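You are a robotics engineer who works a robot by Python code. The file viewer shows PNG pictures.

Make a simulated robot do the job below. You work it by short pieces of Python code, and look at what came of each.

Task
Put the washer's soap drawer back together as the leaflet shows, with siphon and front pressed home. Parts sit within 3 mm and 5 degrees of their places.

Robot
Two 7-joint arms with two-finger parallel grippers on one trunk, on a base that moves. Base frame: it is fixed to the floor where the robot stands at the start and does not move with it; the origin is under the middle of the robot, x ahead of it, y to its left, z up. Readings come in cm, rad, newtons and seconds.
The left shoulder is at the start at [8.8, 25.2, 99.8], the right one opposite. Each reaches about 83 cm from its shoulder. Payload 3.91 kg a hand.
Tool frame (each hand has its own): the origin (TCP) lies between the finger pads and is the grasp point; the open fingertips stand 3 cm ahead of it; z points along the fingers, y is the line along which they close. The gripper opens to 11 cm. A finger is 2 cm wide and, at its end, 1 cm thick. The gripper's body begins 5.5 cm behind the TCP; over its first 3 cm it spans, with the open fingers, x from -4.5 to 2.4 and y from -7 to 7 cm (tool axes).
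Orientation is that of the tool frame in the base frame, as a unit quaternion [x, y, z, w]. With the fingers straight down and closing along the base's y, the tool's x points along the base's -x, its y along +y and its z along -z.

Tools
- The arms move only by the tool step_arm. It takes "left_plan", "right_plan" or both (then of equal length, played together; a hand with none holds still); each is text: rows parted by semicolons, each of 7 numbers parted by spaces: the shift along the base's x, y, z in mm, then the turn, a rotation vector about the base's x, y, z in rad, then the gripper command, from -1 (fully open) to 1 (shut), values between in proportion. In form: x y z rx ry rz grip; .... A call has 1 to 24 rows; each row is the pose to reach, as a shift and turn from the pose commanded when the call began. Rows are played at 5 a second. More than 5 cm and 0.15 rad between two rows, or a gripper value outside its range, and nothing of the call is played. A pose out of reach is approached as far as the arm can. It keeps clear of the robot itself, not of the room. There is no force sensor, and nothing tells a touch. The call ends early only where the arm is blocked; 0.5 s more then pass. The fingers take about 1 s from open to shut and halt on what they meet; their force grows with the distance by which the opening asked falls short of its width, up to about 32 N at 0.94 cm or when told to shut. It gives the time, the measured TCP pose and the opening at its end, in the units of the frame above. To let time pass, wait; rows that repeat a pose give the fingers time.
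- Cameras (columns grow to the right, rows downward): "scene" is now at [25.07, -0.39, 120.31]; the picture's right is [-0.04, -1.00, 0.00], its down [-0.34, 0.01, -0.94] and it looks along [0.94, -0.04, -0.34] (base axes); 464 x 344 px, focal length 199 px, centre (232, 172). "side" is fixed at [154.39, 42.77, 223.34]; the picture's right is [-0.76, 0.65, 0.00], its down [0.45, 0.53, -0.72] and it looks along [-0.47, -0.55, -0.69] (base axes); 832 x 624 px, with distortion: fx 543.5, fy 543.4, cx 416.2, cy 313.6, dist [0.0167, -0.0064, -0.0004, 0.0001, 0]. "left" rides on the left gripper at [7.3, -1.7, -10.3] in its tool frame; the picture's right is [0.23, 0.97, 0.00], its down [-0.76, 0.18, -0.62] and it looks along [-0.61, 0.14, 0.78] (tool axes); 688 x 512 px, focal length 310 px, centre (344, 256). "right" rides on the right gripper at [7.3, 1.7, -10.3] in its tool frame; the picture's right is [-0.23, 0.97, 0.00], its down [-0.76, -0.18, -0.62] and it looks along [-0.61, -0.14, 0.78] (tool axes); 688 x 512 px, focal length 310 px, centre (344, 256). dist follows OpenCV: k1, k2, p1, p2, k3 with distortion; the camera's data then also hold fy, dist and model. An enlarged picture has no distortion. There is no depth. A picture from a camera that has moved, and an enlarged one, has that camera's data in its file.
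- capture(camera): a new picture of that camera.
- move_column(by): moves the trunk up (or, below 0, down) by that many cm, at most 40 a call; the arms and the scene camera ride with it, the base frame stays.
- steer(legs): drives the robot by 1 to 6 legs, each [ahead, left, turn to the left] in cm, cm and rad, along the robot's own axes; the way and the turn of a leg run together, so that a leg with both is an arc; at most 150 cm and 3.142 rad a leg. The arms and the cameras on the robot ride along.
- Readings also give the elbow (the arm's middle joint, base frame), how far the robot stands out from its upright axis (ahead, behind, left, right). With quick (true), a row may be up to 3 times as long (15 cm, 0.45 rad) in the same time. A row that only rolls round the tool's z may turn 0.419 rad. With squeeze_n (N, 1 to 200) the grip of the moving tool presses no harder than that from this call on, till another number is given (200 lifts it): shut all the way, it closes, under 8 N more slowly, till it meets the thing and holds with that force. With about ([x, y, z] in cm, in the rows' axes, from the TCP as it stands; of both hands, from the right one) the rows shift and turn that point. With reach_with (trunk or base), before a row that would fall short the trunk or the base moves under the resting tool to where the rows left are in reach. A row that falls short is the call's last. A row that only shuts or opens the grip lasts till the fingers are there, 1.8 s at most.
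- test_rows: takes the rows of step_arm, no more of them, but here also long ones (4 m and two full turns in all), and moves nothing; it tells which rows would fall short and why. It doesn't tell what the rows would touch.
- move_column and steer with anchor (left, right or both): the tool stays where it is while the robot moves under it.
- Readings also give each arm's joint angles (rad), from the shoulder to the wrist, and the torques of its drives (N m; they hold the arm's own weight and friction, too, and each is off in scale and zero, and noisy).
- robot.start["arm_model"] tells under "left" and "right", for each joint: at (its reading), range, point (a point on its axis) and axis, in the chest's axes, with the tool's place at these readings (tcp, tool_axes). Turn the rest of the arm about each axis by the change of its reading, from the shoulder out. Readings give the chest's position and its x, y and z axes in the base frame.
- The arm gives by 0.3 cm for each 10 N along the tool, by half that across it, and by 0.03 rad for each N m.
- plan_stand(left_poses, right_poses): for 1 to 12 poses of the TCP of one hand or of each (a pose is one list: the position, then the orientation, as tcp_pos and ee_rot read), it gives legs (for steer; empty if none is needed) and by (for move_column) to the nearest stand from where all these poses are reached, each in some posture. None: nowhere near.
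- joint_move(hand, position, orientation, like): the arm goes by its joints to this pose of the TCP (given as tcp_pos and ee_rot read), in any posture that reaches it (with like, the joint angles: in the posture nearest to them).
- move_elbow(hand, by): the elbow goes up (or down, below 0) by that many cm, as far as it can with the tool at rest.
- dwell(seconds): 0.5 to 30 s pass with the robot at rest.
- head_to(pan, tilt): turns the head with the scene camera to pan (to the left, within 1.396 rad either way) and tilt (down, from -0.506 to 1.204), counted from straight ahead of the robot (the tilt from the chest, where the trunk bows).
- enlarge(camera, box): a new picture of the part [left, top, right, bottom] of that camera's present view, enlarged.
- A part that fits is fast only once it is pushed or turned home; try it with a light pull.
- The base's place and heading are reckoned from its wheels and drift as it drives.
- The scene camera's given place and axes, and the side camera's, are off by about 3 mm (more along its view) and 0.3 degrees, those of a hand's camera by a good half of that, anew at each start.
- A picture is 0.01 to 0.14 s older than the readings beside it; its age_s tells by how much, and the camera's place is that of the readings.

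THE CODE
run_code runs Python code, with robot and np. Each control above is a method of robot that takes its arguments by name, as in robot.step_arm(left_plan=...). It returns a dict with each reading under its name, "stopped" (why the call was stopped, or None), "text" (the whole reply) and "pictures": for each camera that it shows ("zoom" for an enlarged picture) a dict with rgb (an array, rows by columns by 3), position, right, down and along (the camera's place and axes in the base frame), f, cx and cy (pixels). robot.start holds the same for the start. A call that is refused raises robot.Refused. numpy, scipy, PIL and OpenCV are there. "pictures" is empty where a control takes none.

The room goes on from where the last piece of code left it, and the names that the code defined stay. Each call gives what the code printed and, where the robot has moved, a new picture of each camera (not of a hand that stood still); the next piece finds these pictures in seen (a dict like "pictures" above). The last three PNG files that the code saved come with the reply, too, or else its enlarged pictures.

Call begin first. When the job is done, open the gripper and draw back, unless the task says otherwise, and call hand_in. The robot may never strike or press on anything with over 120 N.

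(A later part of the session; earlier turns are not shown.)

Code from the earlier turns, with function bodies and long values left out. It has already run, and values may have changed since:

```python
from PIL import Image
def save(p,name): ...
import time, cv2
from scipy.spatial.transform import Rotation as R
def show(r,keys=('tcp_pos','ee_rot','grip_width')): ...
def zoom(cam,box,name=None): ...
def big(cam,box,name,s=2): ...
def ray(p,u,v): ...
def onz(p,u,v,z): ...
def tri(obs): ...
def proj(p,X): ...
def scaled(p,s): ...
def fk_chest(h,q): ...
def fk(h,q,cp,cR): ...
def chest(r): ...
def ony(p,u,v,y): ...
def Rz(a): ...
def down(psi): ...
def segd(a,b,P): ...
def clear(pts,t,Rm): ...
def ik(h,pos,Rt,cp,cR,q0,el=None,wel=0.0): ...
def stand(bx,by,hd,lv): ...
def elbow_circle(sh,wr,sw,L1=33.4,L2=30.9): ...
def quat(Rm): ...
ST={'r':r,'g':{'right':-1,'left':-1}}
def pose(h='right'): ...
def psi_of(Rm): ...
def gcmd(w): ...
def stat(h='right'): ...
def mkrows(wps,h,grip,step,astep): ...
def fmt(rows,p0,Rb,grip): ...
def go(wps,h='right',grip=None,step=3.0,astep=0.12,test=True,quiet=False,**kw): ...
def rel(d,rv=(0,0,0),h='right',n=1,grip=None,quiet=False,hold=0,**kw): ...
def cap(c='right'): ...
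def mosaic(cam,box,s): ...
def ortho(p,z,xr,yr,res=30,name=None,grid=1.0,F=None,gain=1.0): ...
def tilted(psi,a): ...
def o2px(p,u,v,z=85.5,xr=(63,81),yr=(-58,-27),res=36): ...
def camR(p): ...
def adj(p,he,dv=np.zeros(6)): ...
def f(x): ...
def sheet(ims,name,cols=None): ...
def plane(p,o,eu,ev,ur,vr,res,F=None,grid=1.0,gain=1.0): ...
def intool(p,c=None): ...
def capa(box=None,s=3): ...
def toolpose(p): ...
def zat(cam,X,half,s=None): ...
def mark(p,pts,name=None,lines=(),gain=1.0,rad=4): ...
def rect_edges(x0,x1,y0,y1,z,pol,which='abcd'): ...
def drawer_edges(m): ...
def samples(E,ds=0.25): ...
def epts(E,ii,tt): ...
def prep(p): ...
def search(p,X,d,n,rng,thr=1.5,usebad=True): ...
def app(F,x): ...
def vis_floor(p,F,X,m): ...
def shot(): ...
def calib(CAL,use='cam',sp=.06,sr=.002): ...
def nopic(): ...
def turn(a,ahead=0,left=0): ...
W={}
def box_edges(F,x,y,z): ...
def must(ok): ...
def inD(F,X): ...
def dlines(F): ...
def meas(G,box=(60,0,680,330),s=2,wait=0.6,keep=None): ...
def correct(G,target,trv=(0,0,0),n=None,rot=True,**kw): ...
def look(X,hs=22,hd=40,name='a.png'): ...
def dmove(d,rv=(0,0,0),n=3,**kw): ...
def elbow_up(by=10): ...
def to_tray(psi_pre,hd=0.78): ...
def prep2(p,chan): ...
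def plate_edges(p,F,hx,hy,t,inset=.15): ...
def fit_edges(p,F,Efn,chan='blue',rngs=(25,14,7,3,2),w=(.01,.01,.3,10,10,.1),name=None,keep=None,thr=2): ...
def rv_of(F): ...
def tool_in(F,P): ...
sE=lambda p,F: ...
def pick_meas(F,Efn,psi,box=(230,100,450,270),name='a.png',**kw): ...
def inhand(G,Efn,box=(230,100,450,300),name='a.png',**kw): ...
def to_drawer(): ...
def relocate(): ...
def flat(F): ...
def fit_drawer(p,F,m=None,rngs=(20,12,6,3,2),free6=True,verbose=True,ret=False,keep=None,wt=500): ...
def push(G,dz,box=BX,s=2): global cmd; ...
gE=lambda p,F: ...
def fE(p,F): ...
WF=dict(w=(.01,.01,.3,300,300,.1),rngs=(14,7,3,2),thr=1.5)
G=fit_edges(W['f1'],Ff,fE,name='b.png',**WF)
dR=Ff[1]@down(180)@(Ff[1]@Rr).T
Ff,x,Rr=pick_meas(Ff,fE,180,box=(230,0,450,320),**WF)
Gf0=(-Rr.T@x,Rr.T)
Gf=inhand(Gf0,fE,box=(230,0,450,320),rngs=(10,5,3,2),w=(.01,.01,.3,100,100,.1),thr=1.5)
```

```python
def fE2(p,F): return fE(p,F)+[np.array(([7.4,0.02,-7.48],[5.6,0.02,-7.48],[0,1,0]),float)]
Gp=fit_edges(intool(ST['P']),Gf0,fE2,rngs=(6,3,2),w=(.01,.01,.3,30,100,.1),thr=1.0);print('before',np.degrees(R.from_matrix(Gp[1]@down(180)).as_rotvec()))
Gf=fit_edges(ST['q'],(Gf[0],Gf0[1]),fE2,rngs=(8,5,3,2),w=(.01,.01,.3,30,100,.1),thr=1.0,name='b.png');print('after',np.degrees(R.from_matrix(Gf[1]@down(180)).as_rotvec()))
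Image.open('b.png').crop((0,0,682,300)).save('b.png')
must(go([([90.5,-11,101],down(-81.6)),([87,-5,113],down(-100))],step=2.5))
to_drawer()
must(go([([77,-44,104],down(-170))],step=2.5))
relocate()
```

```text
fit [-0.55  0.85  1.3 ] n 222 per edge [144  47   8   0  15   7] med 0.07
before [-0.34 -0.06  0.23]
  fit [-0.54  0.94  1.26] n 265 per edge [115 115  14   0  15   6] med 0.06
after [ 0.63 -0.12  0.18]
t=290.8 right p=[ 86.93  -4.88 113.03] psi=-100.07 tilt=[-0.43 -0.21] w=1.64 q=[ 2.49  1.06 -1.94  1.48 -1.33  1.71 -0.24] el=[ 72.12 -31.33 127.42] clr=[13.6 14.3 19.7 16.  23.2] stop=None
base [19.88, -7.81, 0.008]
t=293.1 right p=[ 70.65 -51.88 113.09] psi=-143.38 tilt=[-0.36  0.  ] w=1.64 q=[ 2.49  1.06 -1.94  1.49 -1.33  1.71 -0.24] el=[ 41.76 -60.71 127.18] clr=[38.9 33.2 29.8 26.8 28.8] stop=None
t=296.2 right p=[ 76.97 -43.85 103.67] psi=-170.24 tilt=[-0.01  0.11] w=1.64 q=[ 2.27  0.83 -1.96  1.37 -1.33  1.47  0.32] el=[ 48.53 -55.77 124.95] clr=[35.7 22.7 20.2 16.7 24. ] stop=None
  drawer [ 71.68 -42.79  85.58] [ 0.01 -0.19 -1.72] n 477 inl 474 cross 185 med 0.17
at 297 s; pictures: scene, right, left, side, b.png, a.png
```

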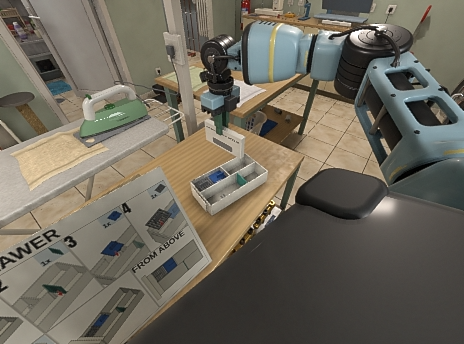

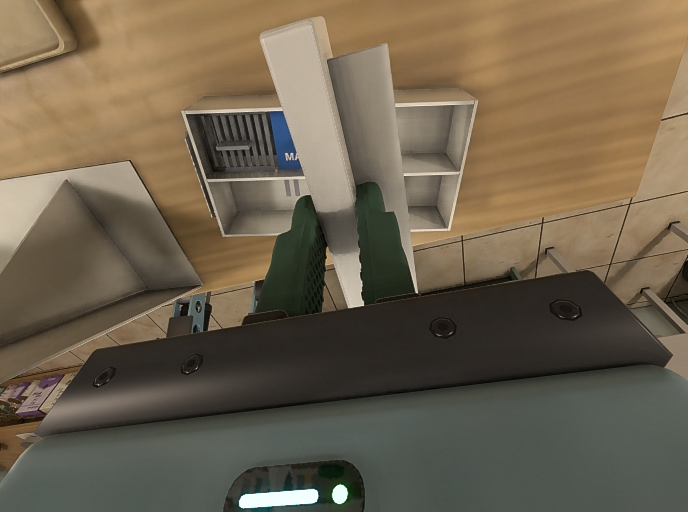

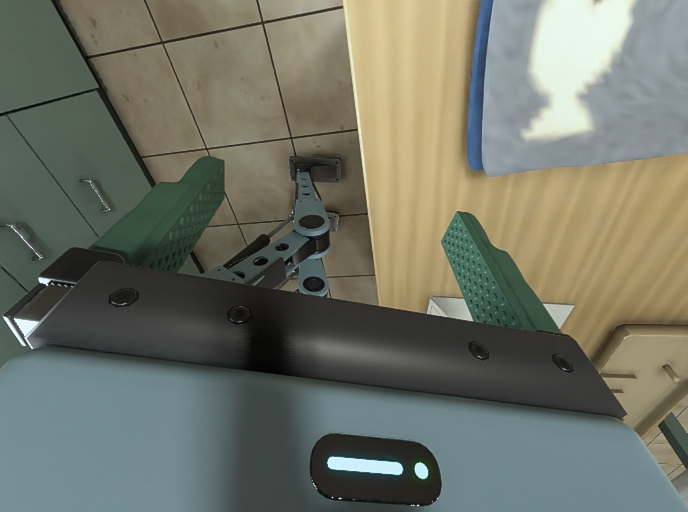

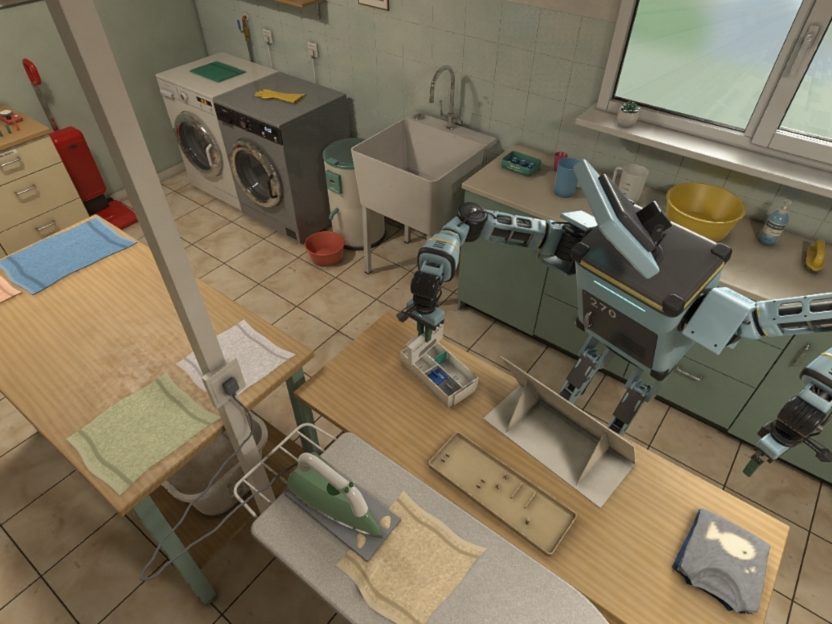

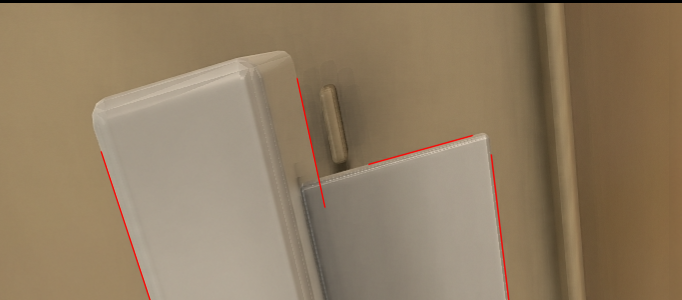

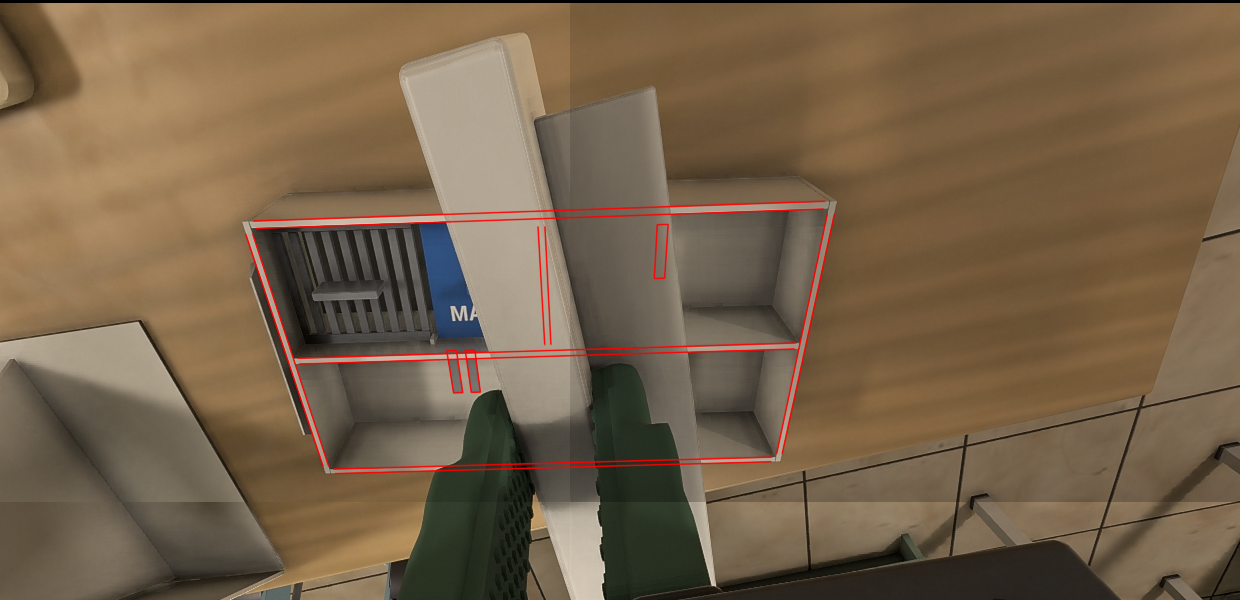

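```python
_prep=prep
HIDE=[]
def prep(p):
    new='gray' not in p
    _prep(p)
    if new and HIDE:
        t,Rm=toolpose(p);m=np.zeros(p['gray'].shape,np.uint8)
        for H in HIDE:
            uv=proj(p,H@Rm.T+t).astype(np.int32);cv2.fillConvexPoly(m,cv2.convexHull(uv),1)
        p['bad']|=cv2.dilate(m,np.ones((15,15)))>0
def boxpts(G,x,y,z): return np.array([inD(G,[a,b,c]) for a in x for b in y for c in z])
HIDE[:]=[boxpts(Gf,(-7.8,7.8),(0,1.8),(-7.6,0)),boxpts(Gf,(-6.5,6.5),(-2.2,0),(-2.2,-1.87)),boxpts(Gf,(-5.1,5.1),(-.7,0),(-7.6,-2))]
F=ST['F']
must(go([(inD(F,[6,6,11]),down(178.3)),(inD(F,[6,14.15,9.7]),down(178.3))],step=2))
BX=(340,0,688,340)
x,rv,*_=meas(Gf,box=BX,s=3)
mark(ST['P'],[],'b.png',dlines(ST['F']))
a=scaled(zat('scene',[70,-22,103],50),1.5);b=zat('side',[70,-22,103],50)
sheet([a['rgb'],cv2.resize(b['rgb'].astype(np.uint8),(688,516))],'a.png');LA=(a,b)
```

```text
t=299.6 right p=[ 77.99 -28.97  95.62] psi=178.74 tilt=[ 0.11 -0.  ] w=1.64 q=[ 2.13  0.54 -2.    1.37 -1.34  1.28  0.79] el=[ 54.71 -47.76 123.09] clr=[27.5  8.4  6.9  7.1 14.5] stop=None
  drawer [ 71.62 -42.77  85.57] [-0.02 -0.11 -1.58] n 367 inl 354 cross 51 med 0.34
  part in drawer [ 5.39 12.94  8.91] rot [0.81 0.18 0.19] tool [ 77.9  -29.06  95.75]
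at 300 s; pictures: scene, right, side, b.png, a.png
```

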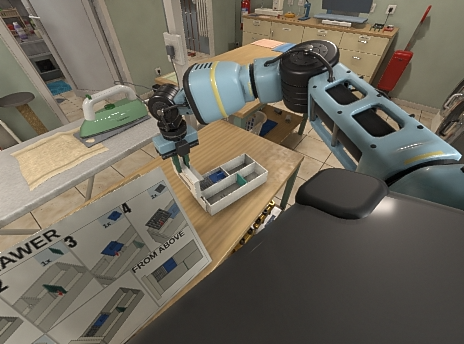

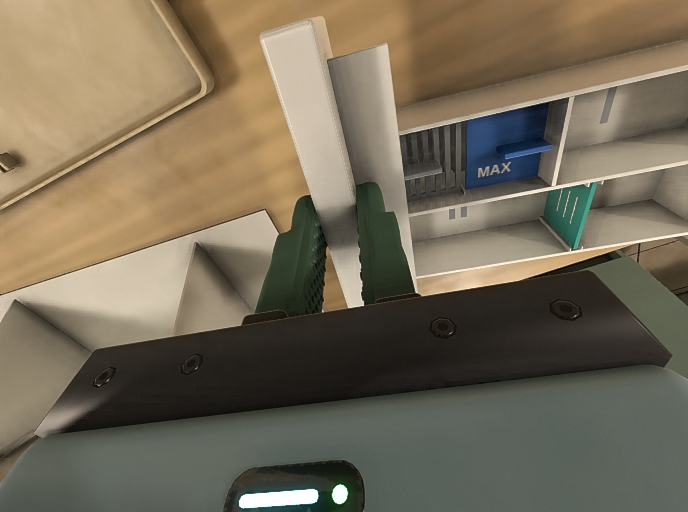

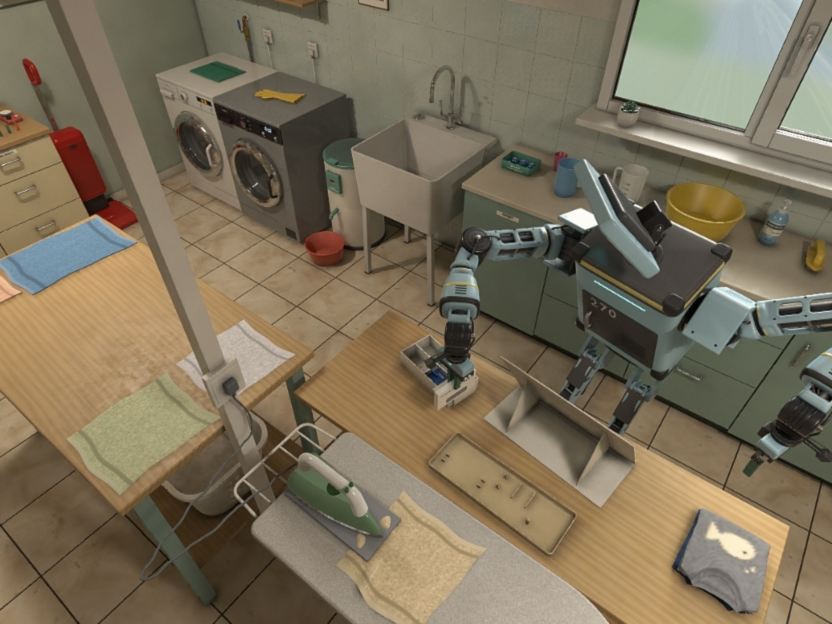

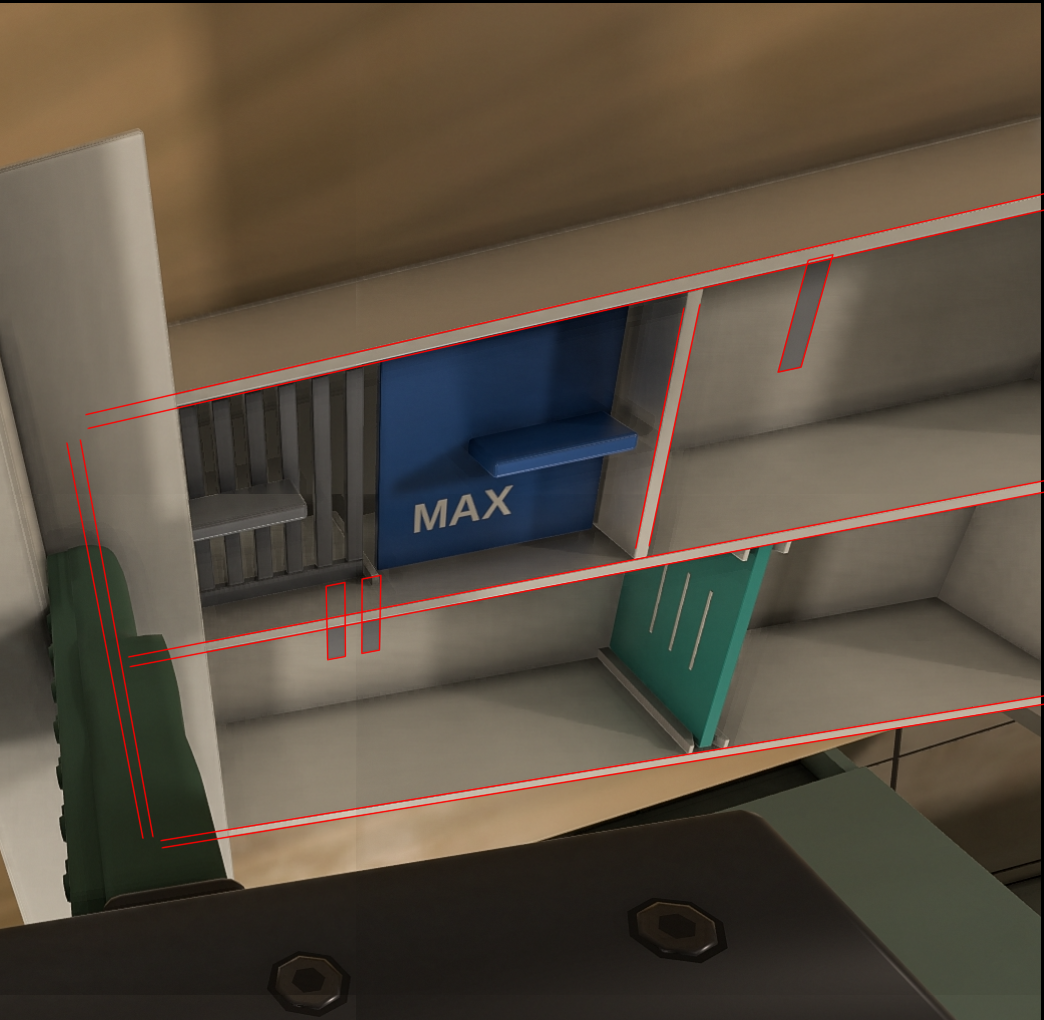

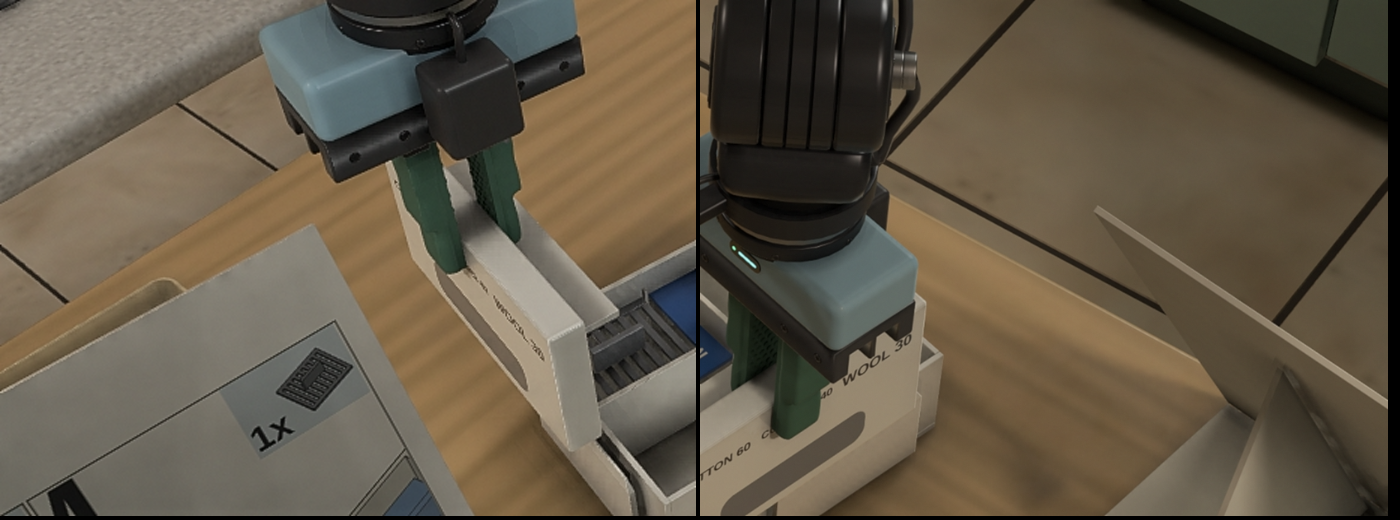

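```python
Lc,e1=tri([(LA[0],314,225),(LA[1],480,251)]);Hc,e2=tri([(LA[0],316,92),(LA[1],260,308)]);Bc,e3=tri([(LA[0],337,181),(LA[1],252,396)])
print(Lc,e1,Hc,e2,Bc,e3,'tcp',pose()[0])
d=ST['F'][1]@(np.array([0,13.26,8.2])-x);print('move',d,'housing corner then',Hc+d,'to leaflet corner',Hc+d-Lc)
e=np.array([14.4,1.2,26.9]);e/=np.linalg.norm(e)
for P_ in(Hc+d,Bc+d):
    v=P_-Lc;print(np.linalg.norm(v-e*min(0,v@e)))
```

```text
[ 68.77 -20.9  106.37] [0.007, 0.007] [ 75.92 -24.25 105.65] [0.091, 0.091] [ 76.12 -24.   101.37] [0.076, 0.076] tcp [ 77.98 -29.02  95.64]
move [-5.37  0.47 -0.72] housing corner then [ 70.55 -23.78 104.92] to leaflet corner [ 1.77 -2.88 -1.45]
3.638566333510191
5.084776821502618
at 300 s; pictures: none, as the robot has not moved
```

```python
TF=np.array([0,13.26,0])
correct(Gf,TF+[0,0,8.6],box=BX,s=3,wait=0)
x,rv,*_=meas(Gf,box=BX,s=3)
def bot(x,rv): return x+R.from_rotvec(np.radians(rv)).apply([0,0,-7.55])
print('bottom',bot(x,rv))
b_=bot(x,rv);dmove([-b_[0]*.8,(13.26-b_[1])*.8,7.85-x[2]]);x,rv,*_=meas(Gf,box=BX,s=3);print('bottom',bot(x,rv))
a=scaled(zat('scene',inD(ST['F'],[-4,13,0]),18),1.5);b=zat('side',inD(ST['F'],[1,13,1]),35)
sheet([a['rgb'],cv2.resize(b['rgb'].astype(np.uint8),(688,516))],'a.png')
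save(zoom('right',[270,0,470,150]),'b.png')
```

```text
drawer [ 71.62 -42.77  85.56] [-0.03 -0.1  -1.61] n 358 inl 333 cross 52 med 0.23
  part in drawer [ 5.38 12.94  8.92] rot [0.82 0.18 0.23] tool [ 77.9  -29.06  95.75]
t=301.6 right p=[ 72.61 -28.5   95.38] psi=178.40 tilt=[-0.46 -0.11] w=1.64 q=[ 2.17  0.63 -2.02  1.64 -1.41  1.25  0.98] el=[ 53.23 -50.32 123.9 ] clr=[30.6  8.4  3.2  2.7  9.6] stop=None
  drawer [ 71.57 -42.84  85.46] [-0.04 -0.02 -1.7 ] n 302 inl 275 cross 67 med 0.21
  part in drawer [-0.07 13.23  8.6 ] rot [ 0.15  0.11 -0.11] tool [ 72.46 -28.68  95.3 ]
bottom [-0.08 13.25  1.05]
t=303.2 right p=[ 72.75 -28.47  94.49] psi=178.40 tilt=[-0.81 -0.33] w=1.64 q=[ 2.15  0.62 -2.03  1.63 -1.43  1.24  0.98] el=[ 53.29 -50.23 123.29] clr=[30.2  7.8  3.2  3.1  9.7] stop=None
  drawer [ 71.7  -42.87  85.53] [-0.05  0.02 -1.64] n 307 inl 286 cross 67 med 0.21
  part in drawer [ 0.17 13.26  7.75] rot [-0.15 -0.3  -0.1 ] tool [ 72.81 -28.66  94.52]
bottom [ 0.21 13.24  0.2 ]
at 304 s; pictures: scene, right, side, a.png, b.png
```

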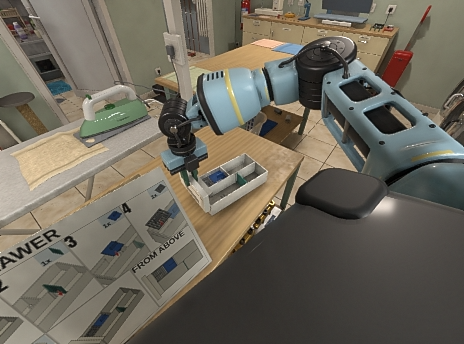

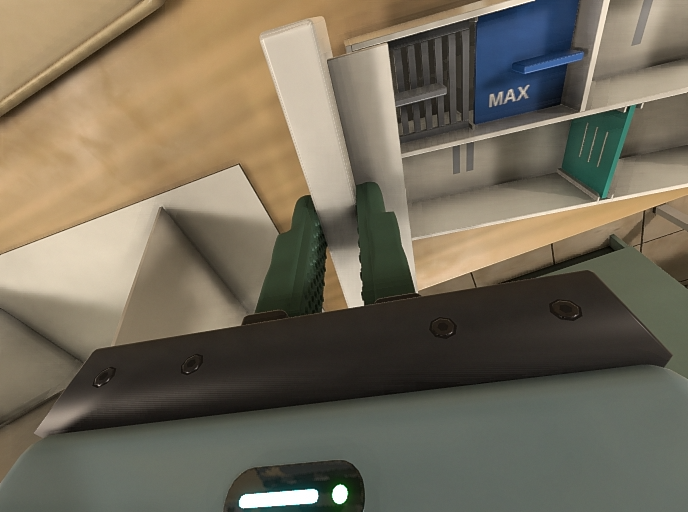

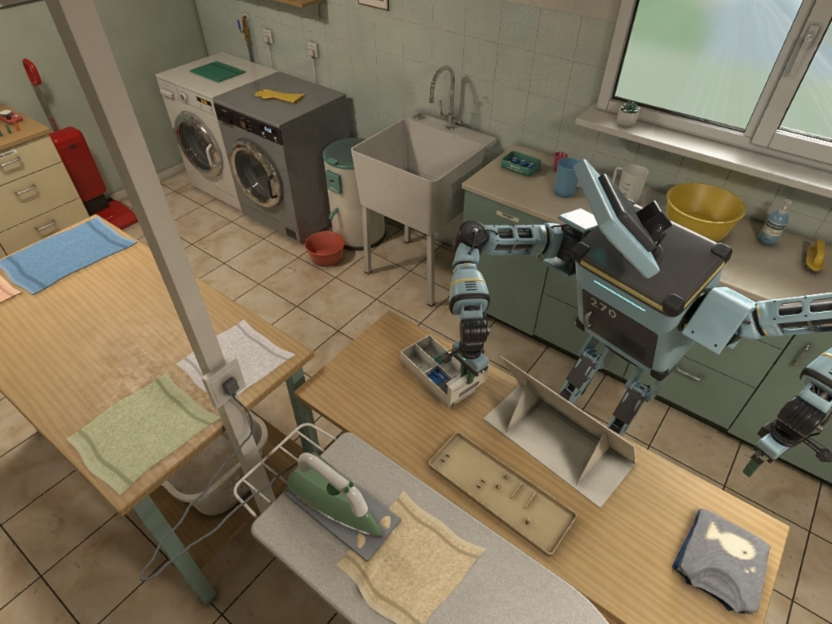

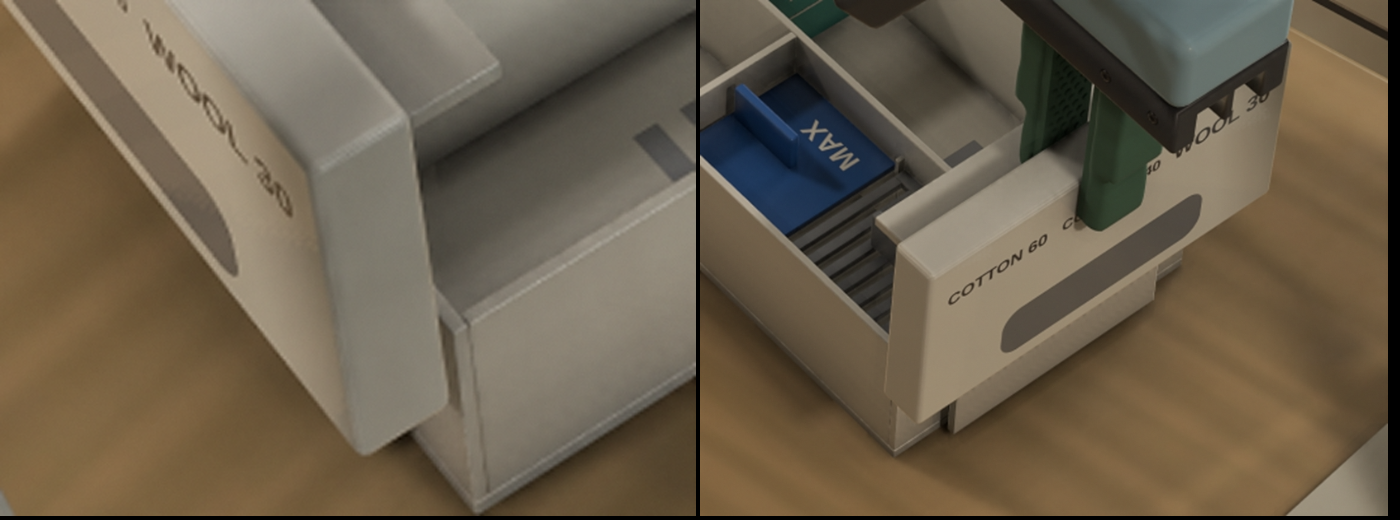

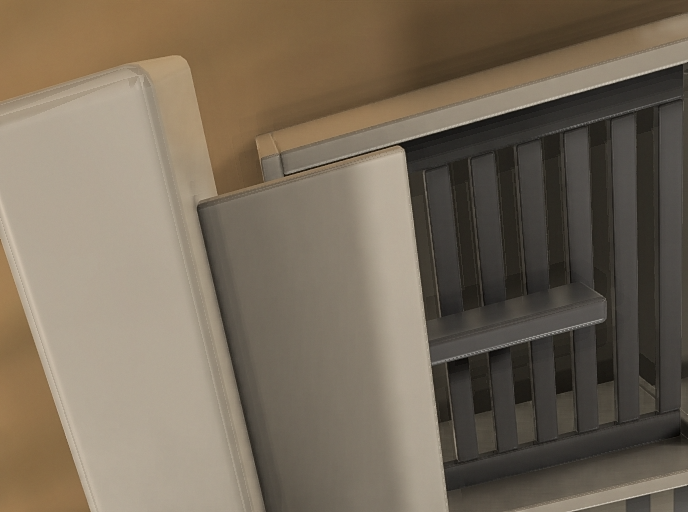

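```python
dmove([-0.13,0.02,0],(0,0.1,0));x,rv,*_=meas(Gf,box=BX,s=3);print('bottom',bot(x,rv))
cmd=x[2]
def pushc(G,dz,tx,ty,gain=.6,lim=.06):
    global cmd,x,rv
    b_=bot(x,rv)
    r=dmove([np.clip((tx-b_[0])*gain,-lim,lim),np.clip((ty-b_[1])*gain,-lim,lim),dz],quiet=True);cmd+=dz
    x,rv,*_=meas(G,box=BX,s=3)
    print(f'cmd {cmd:.2f} actual {x[2]:.2f} lag {x[2]-cmd:.2f}',r['stopped'],'bottom',bot(x,rv),np.array(ST['r']['right_joint torques'])[:4])
for i in range(4):
    pushc(Gf,-0.45,0,13.26)
    if x[2]-cmd>0.2: break
a=scaled(zat('scene',inD(ST['F'],[-4,13,0]),18),1.5);b=zat('side',inD(ST['F'],[1,13,1]),35)
sheet([a['rgb'],cv2.resize(b['rgb'].astype(np.uint8),(688,516))],'a.png')
```

```text
t=304.5 right p=[ 72.74 -28.5   94.53] psi=178.40 tilt=[-0.81 -0.33] w=1.64 q=[ 2.15  0.62 -2.03  1.63 -1.43  1.24  0.98] el=[ 53.29 -50.23 123.29] clr=[30.2  7.8  3.1  3.   9.6] stop=None
  drawer [ 71.72 -42.64  85.59] [-0.06 -0.09 -1.69] n 277 inl 250 cross 62 med 0.16
  part in drawer [ 0.1  13.31  7.71] rot [-0.16 -0.25 -0.12] tool [ 72.75 -28.38  94.54]
bottom [ 0.13 13.29  0.16]
  drawer [ 71.69 -42.62  85.65] [-0.05 -0.06 -1.62] n 291 inl 271 cross 65 med 0.24
  part in drawer [ 0.04 13.24  7.26] rot [-0.11 -0.3  -0.15] tool [ 72.65 -28.44  94.15]
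cmd 7.26 actual 7.26 lag 0.00 None bottom [ 0.08 13.22 -0.29] [19.38 -0.45  7.71 -2.  ]
  drawer [ 71.7  -42.7   85.48] [-0.04 -0.06 -1.59] n 272 inl 257 cross 66 med 0.17
  part in drawer [-0.02 13.23  6.82] rot [-0.09 -0.26 -0.16] tool [ 72.6  -28.53  93.53]
cmd 6.81 actual 6.82 lag 0.01 None bottom [ 0.02 13.22 -0.73] [19.14  0.06  7.6  -1.79]
  drawer [ 71.63 -42.66  85.45] [-0.07 -0.1  -1.65] n 266 inl 246 cross 70 med 0.15
  part in drawer [-0.05 13.3   6.38] rot [-0.15 -0.29 -0.2 ] tool [ 72.51 -28.42  93.05]
cmd 6.36 actual 6.38 lag 0.02 None bottom [-0.01 13.28 -1.17] [18.48 -0.65  7.73 -2.06]
  drawer [ 71.7  -42.83  85.54] [ 0.03 -0.12 -1.54] n 239 inl 226 cross 61 med 0.15
  part in drawer [ 0.01 13.33  5.95] rot [-0.2  -0.25 -0.17] tool [ 72.61 -28.57  92.75]
cmd 5.91 actual 5.95 lag 0.04 None bottom [ 0.05 13.3  -1.6 ] [19.1   0.35  7.83 -1.75]
at 311 s; pictures: scene, right, side, a.png
```

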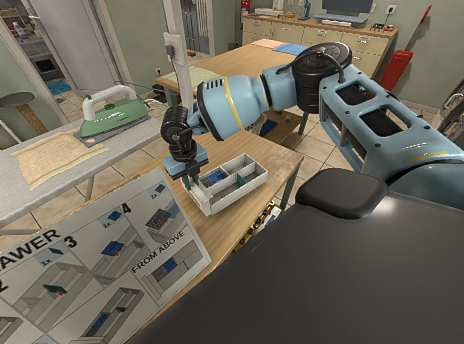

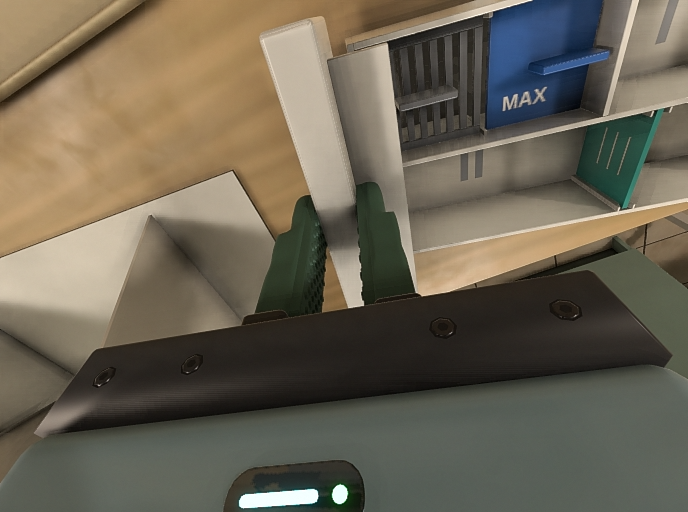

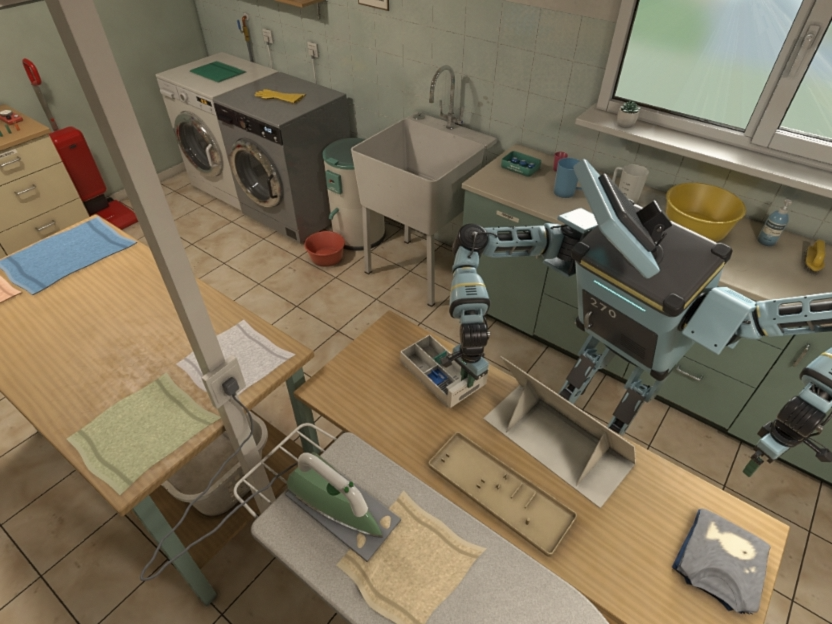

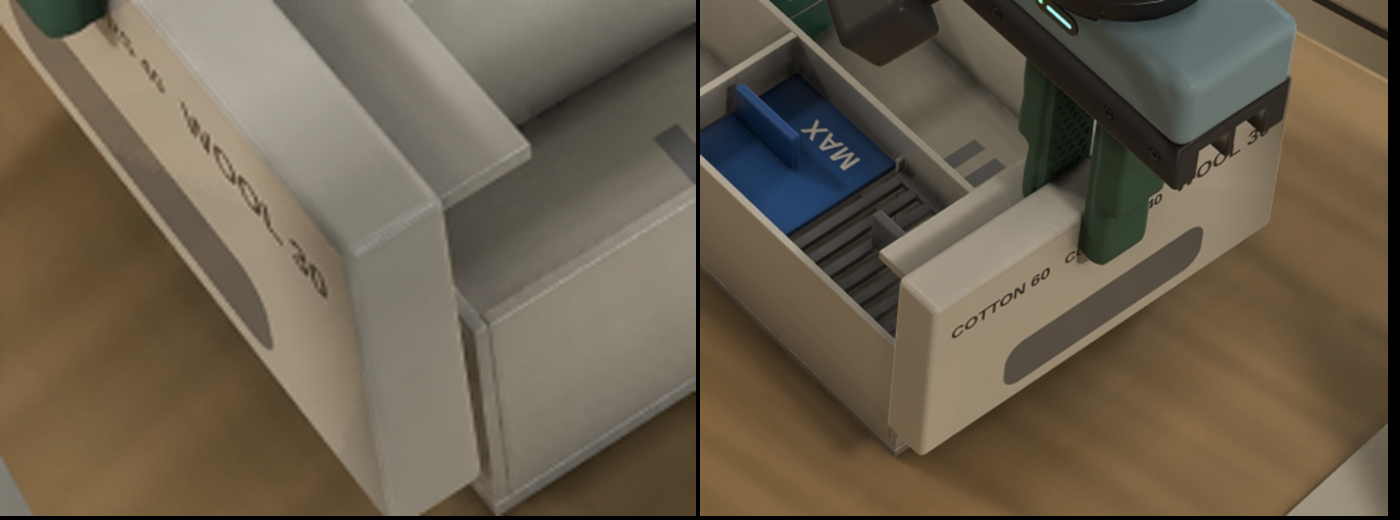

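```python
for dz in(-.9,-.9,-.9,-.5,-.35,-.35,-.35):
    pushc(Gf,dz,0.01,13.28,lim=.03)
    if x[2]-cmd>0.3: break
Gf2=inhand(Gf,fE,box=(230,0,450,320),rngs=(8,5,3,2),w=(.01,.01,.3,300,100,.1),thr=1.5,name=None)
a=scaled(zat('scene',inD(ST['F'],[-4,13,-1]),18),1.5);b=zat('side',inD(ST['F'],[1,13,-1]),35)
sheet([a['rgb'],cv2.resize(b['rgb'].astype(np.uint8),(688,516))],'a.png')
```

```text
drawer [ 71.59 -42.71  85.67] [-0.05 -0.06 -1.68] n 221 inl 213 cross 49 med 0.13
  part in drawer [-0.02 13.3   5.04] rot [-0.13 -0.28 -0.17] tool [ 72.51 -28.47  91.95]
cmd 5.01 actual 5.04 lag 0.03 None bottom [ 0.01 13.28 -2.51] [19.46  0.25  7.65 -1.94]
  drawer [ 71.6  -42.76  85.52] [-0.05 -0.   -1.61] n 214 inl 203 cross 49 med 0.1
  part in drawer [-0.04 13.24  4.16] rot [-0.07 -0.34 -0.19] tool [ 72.49 -28.57  90.91]
cmd 4.11 actual 4.16 lag 0.05 None bottom [ 0.01 13.23 -3.39] [18.84  0.15  7.24 -1.71]
  drawer [ 71.6  -42.79  85.55] [-0.05 -0.03 -1.68] n 211 inl 203 cross 42 med 0.17
  part in drawer [-0.03 13.28  3.26] rot [-0.17 -0.37 -0.18] tool [ 72.51 -28.58  90.05]
cmd 3.21 actual 3.26 lag 0.05 None bottom [ 0.02 13.25 -4.29] [19.58  0.04  7.55 -1.68]
  drawer [ 71.55 -42.65  85.48] [ 0.03 -0.03 -1.66] n 185 inl 182 cross 30 med 0.19
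  part in drawer [-0.03 13.32  2.76] rot [-0.21 -0.41 -0.13] tool [ 72.46 -28.4   89.5 ]
cmd 2.71 actual 2.76 lag 0.05 None bottom [ 0.02 13.29 -4.79] [19.61 -0.63  7.74 -1.49]
  drawer [ 71.56 -42.59  85.55] [-0.13  0.07 -1.6 ] n 173 inl 169 cross 19 med 0.18
  part in drawer [ 0.03 13.24  2.36] rot [ 0.41 -0.15 -0.15] tool [ 72.52 -28.42  89.13]
cmd 2.36 actual 2.36 lag 0.00 None bottom [ 0.05 13.3  -5.19] [19.08 -0.01  7.37 -1.51]
  drawer [ 71.52 -42.64  85.59] [-0.55  0.1  -1.67] n 173 inl 169 cross 17 med 0.15
  part in drawer [ 0.03 13.24  2.36] rot [ 0.42 -0.16 -0.14] tool [ 72.5  -28.44  89.07]
cmd 2.01 actual 2.36 lag 0.35 None bottom [ 0.05 13.3  -5.19] [15.9  -0.02  5.13 -1.17]
  fit [-0.57  0.91  1.33] n 266 per edge [116 133   8   0   9] med 0.05
at 321 s; pictures: scene, right, side, a.png
```

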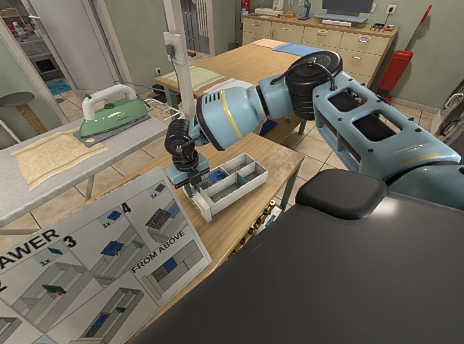

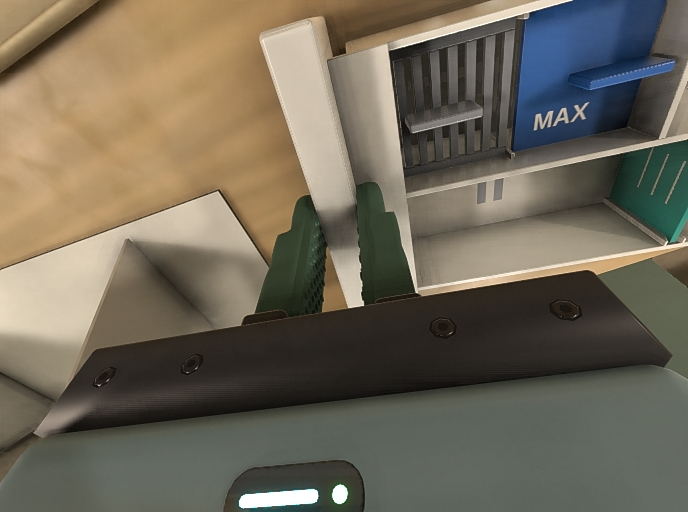

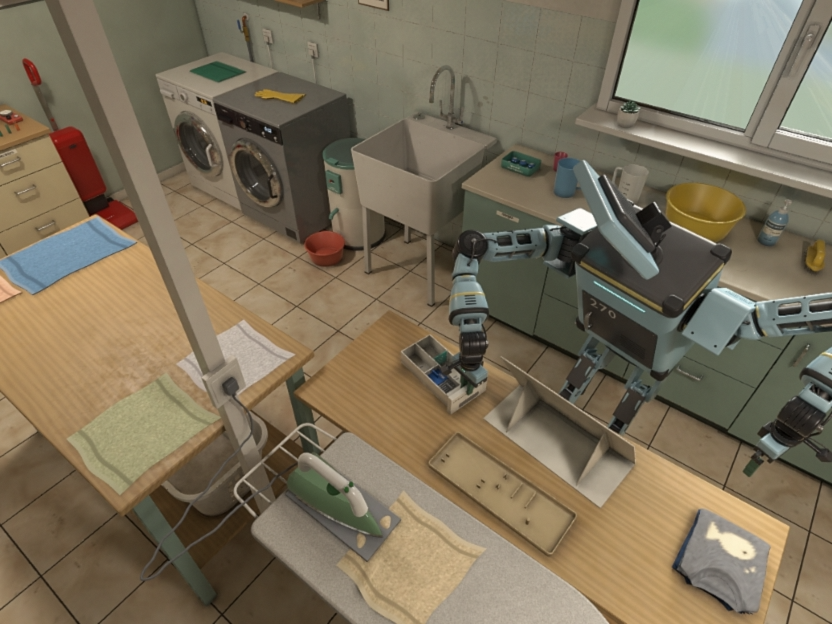

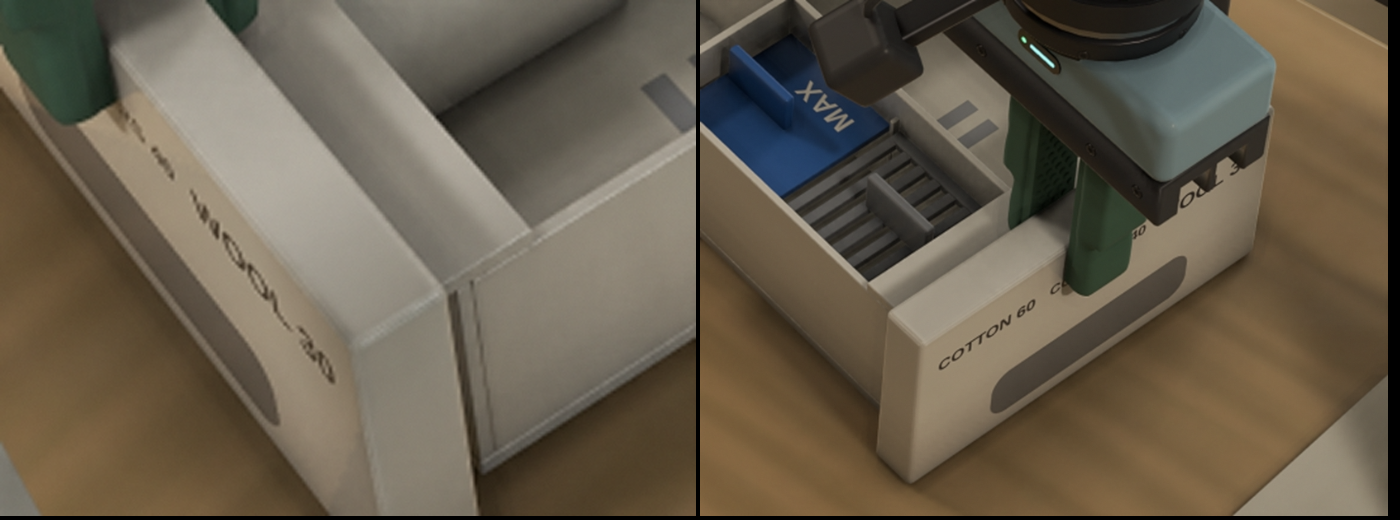

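```python
stat()
def pushz(dz):
    global cmd,x,rv
    r=dmove([0,0,dz],quiet=True);cmd+=dz
    x,rv,*_=meas(Gf,box=BX,s=3)
    G2=inhand(Gf,fE,box=(230,0,450,320),rngs=(8,5,3,2),w=(.01,.01,.3,300,100,.1),thr=1.5,name=None)
    print(f'cmd {cmd:.2f} actual {x[2]:.2f} lag {x[2]-cmd:.2f}',r['stopped'],np.array(ST['r']['right_joint torques'])[:4])
def lookf(name):
    a=scaled(zat('scene',inD(flat(ST['F']),[-3,5,-2]),42),1.5);b=zat('side',inD(flat(ST['F']),[1,3,-2]),60)
    sheet([a['rgb'],cv2.resize(b['rgb'].astype(np.uint8),(688,516))],name)
for dz in(-0.35,-0.35): pushz(dz)
lookf('a.png')
pushz(+1.05)
lookf('b.png')
```

```text
t=320.5 right p=[ 72.71 -28.43  89.07] psi=178.51 tilt=[-0.8  -0.22] w=1.64 q=[ 2.08  0.59 -2.08  1.6  -1.48  1.15  0.99] el=[ 54.18 -49.45 120.57] clr=[28.2  5.4  2.9  5.3 11. ] stop=None
  drawer [ 71.64 -42.52  85.78] [-0.72  0.16 -1.56] n 175 inl 170 cross 21 med 0.17
  part in drawer [ 0.04 13.23  2.36] rot [ 0.46 -0.14 -0.19] tool [ 72.61 -28.33  89.22]
  fit [-0.57  0.91  1.33] n 264 per edge [116 130   7   0  11] med 0.05
cmd 1.66 actual 2.36 lag 0.70 None [13.4   0.    3.83 -1.03]
  drawer [ 71.64 -42.53  85.77] [-0.68  0.14 -1.57] n 176 inl 172 cross 23 med 0.21
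  part in drawer [ 0.04 13.23  2.36] rot [ 0.48 -0.15 -0.18] tool [ 72.61 -28.34  89.22]
  fit [-0.57  0.91  1.34] n 266 per edge [116 128  10   0  12] med 0.05
cmd 1.31 actual 2.36 lag 1.05 None [10.83  0.89  1.9  -1.29]
  drawer [ 71.63 -42.61  85.7 ] [-0.31 -0.01 -1.52] n 177 inl 173 cross 19 med 0.17
  part in drawer [ 0.03 13.25  2.36] rot [ 0.4  -0.21 -0.14] tool [ 72.57 -28.42  89.24]
  fit [-0.57  0.91  1.34] n 260 per edge [116 130   3   0  11] med 0.05
cmd 2.36 actual 2.36 lag 0.00 None [20.08 -0.41  7.99 -1.64]
at 327 s; pictures: scene, side, a.png, b.png
```

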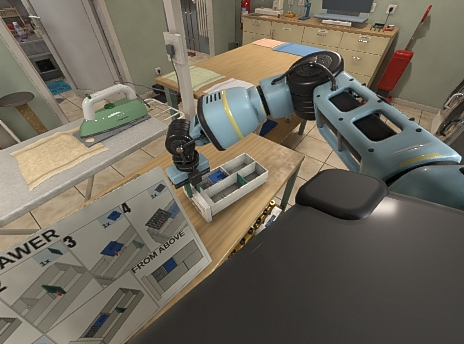

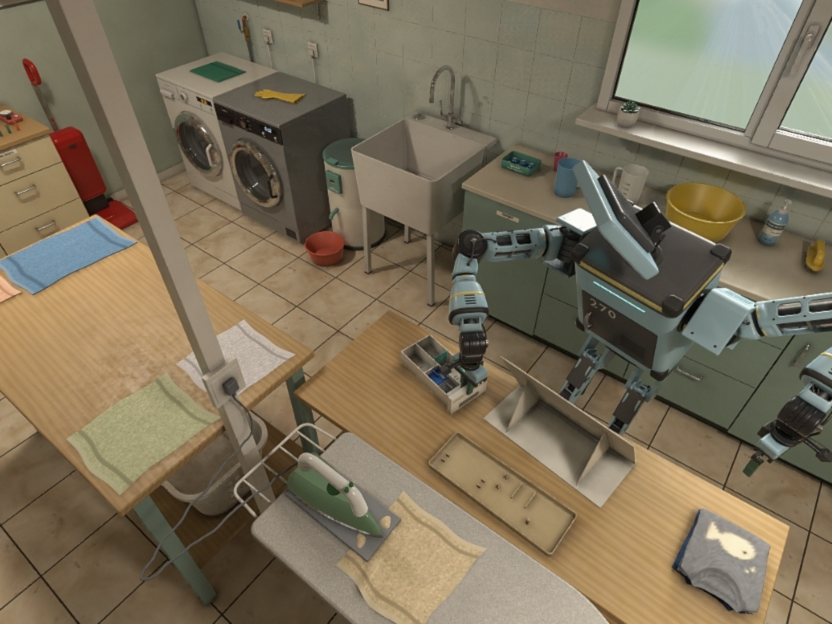

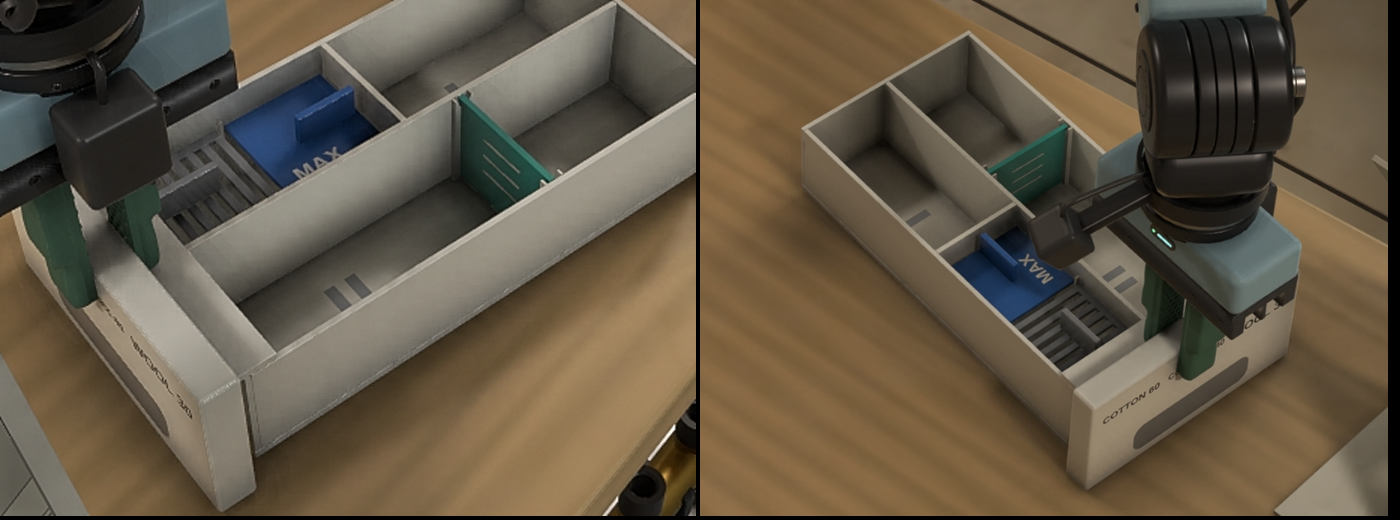

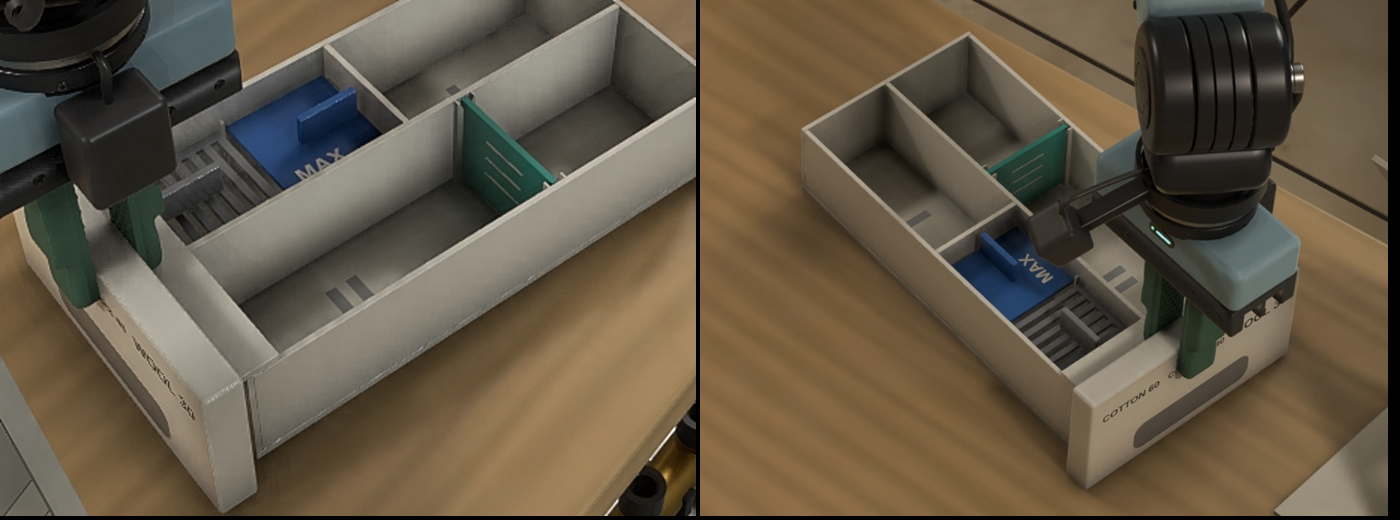

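```python
pushz(+0.3);pushz(+0.3)
lookf('a.png')
```

```text
drawer [ 71.64 -42.76  85.71] [-0.22  0.   -1.72] n 167 inl 164 cross 18 med 0.12
  part in drawer [ 0.03 13.25  2.36] rot [ 0.29 -0.24 -0.09] tool [ 72.63 -28.57  89.27]
  fit [-0.57  0.91  1.34] n 268 per edge [116 128  14   0  10] med 0.05
cmd 2.66 actual 2.36 lag -0.30 None [20.34  0.19  7.9  -1.71]
  drawer [ 71.57 -42.72  85.99] [-0.19 -0.   -1.56] n 175 inl 172 cross 19 med 0.16
  part in drawer [ 0.03 13.25  2.36] rot [ 0.3  -0.2  -0.12] tool [ 72.51 -28.54  89.55]
  fit [-0.57  0.91  1.34] n 261 per edge [116 126   9   0  10] med 0.05
cmd 2.96 actual 2.36 lag -0.60 None [20.5   0.07  7.96 -1.89]
at 331 s; pictures: scene, right, side, a.png
```

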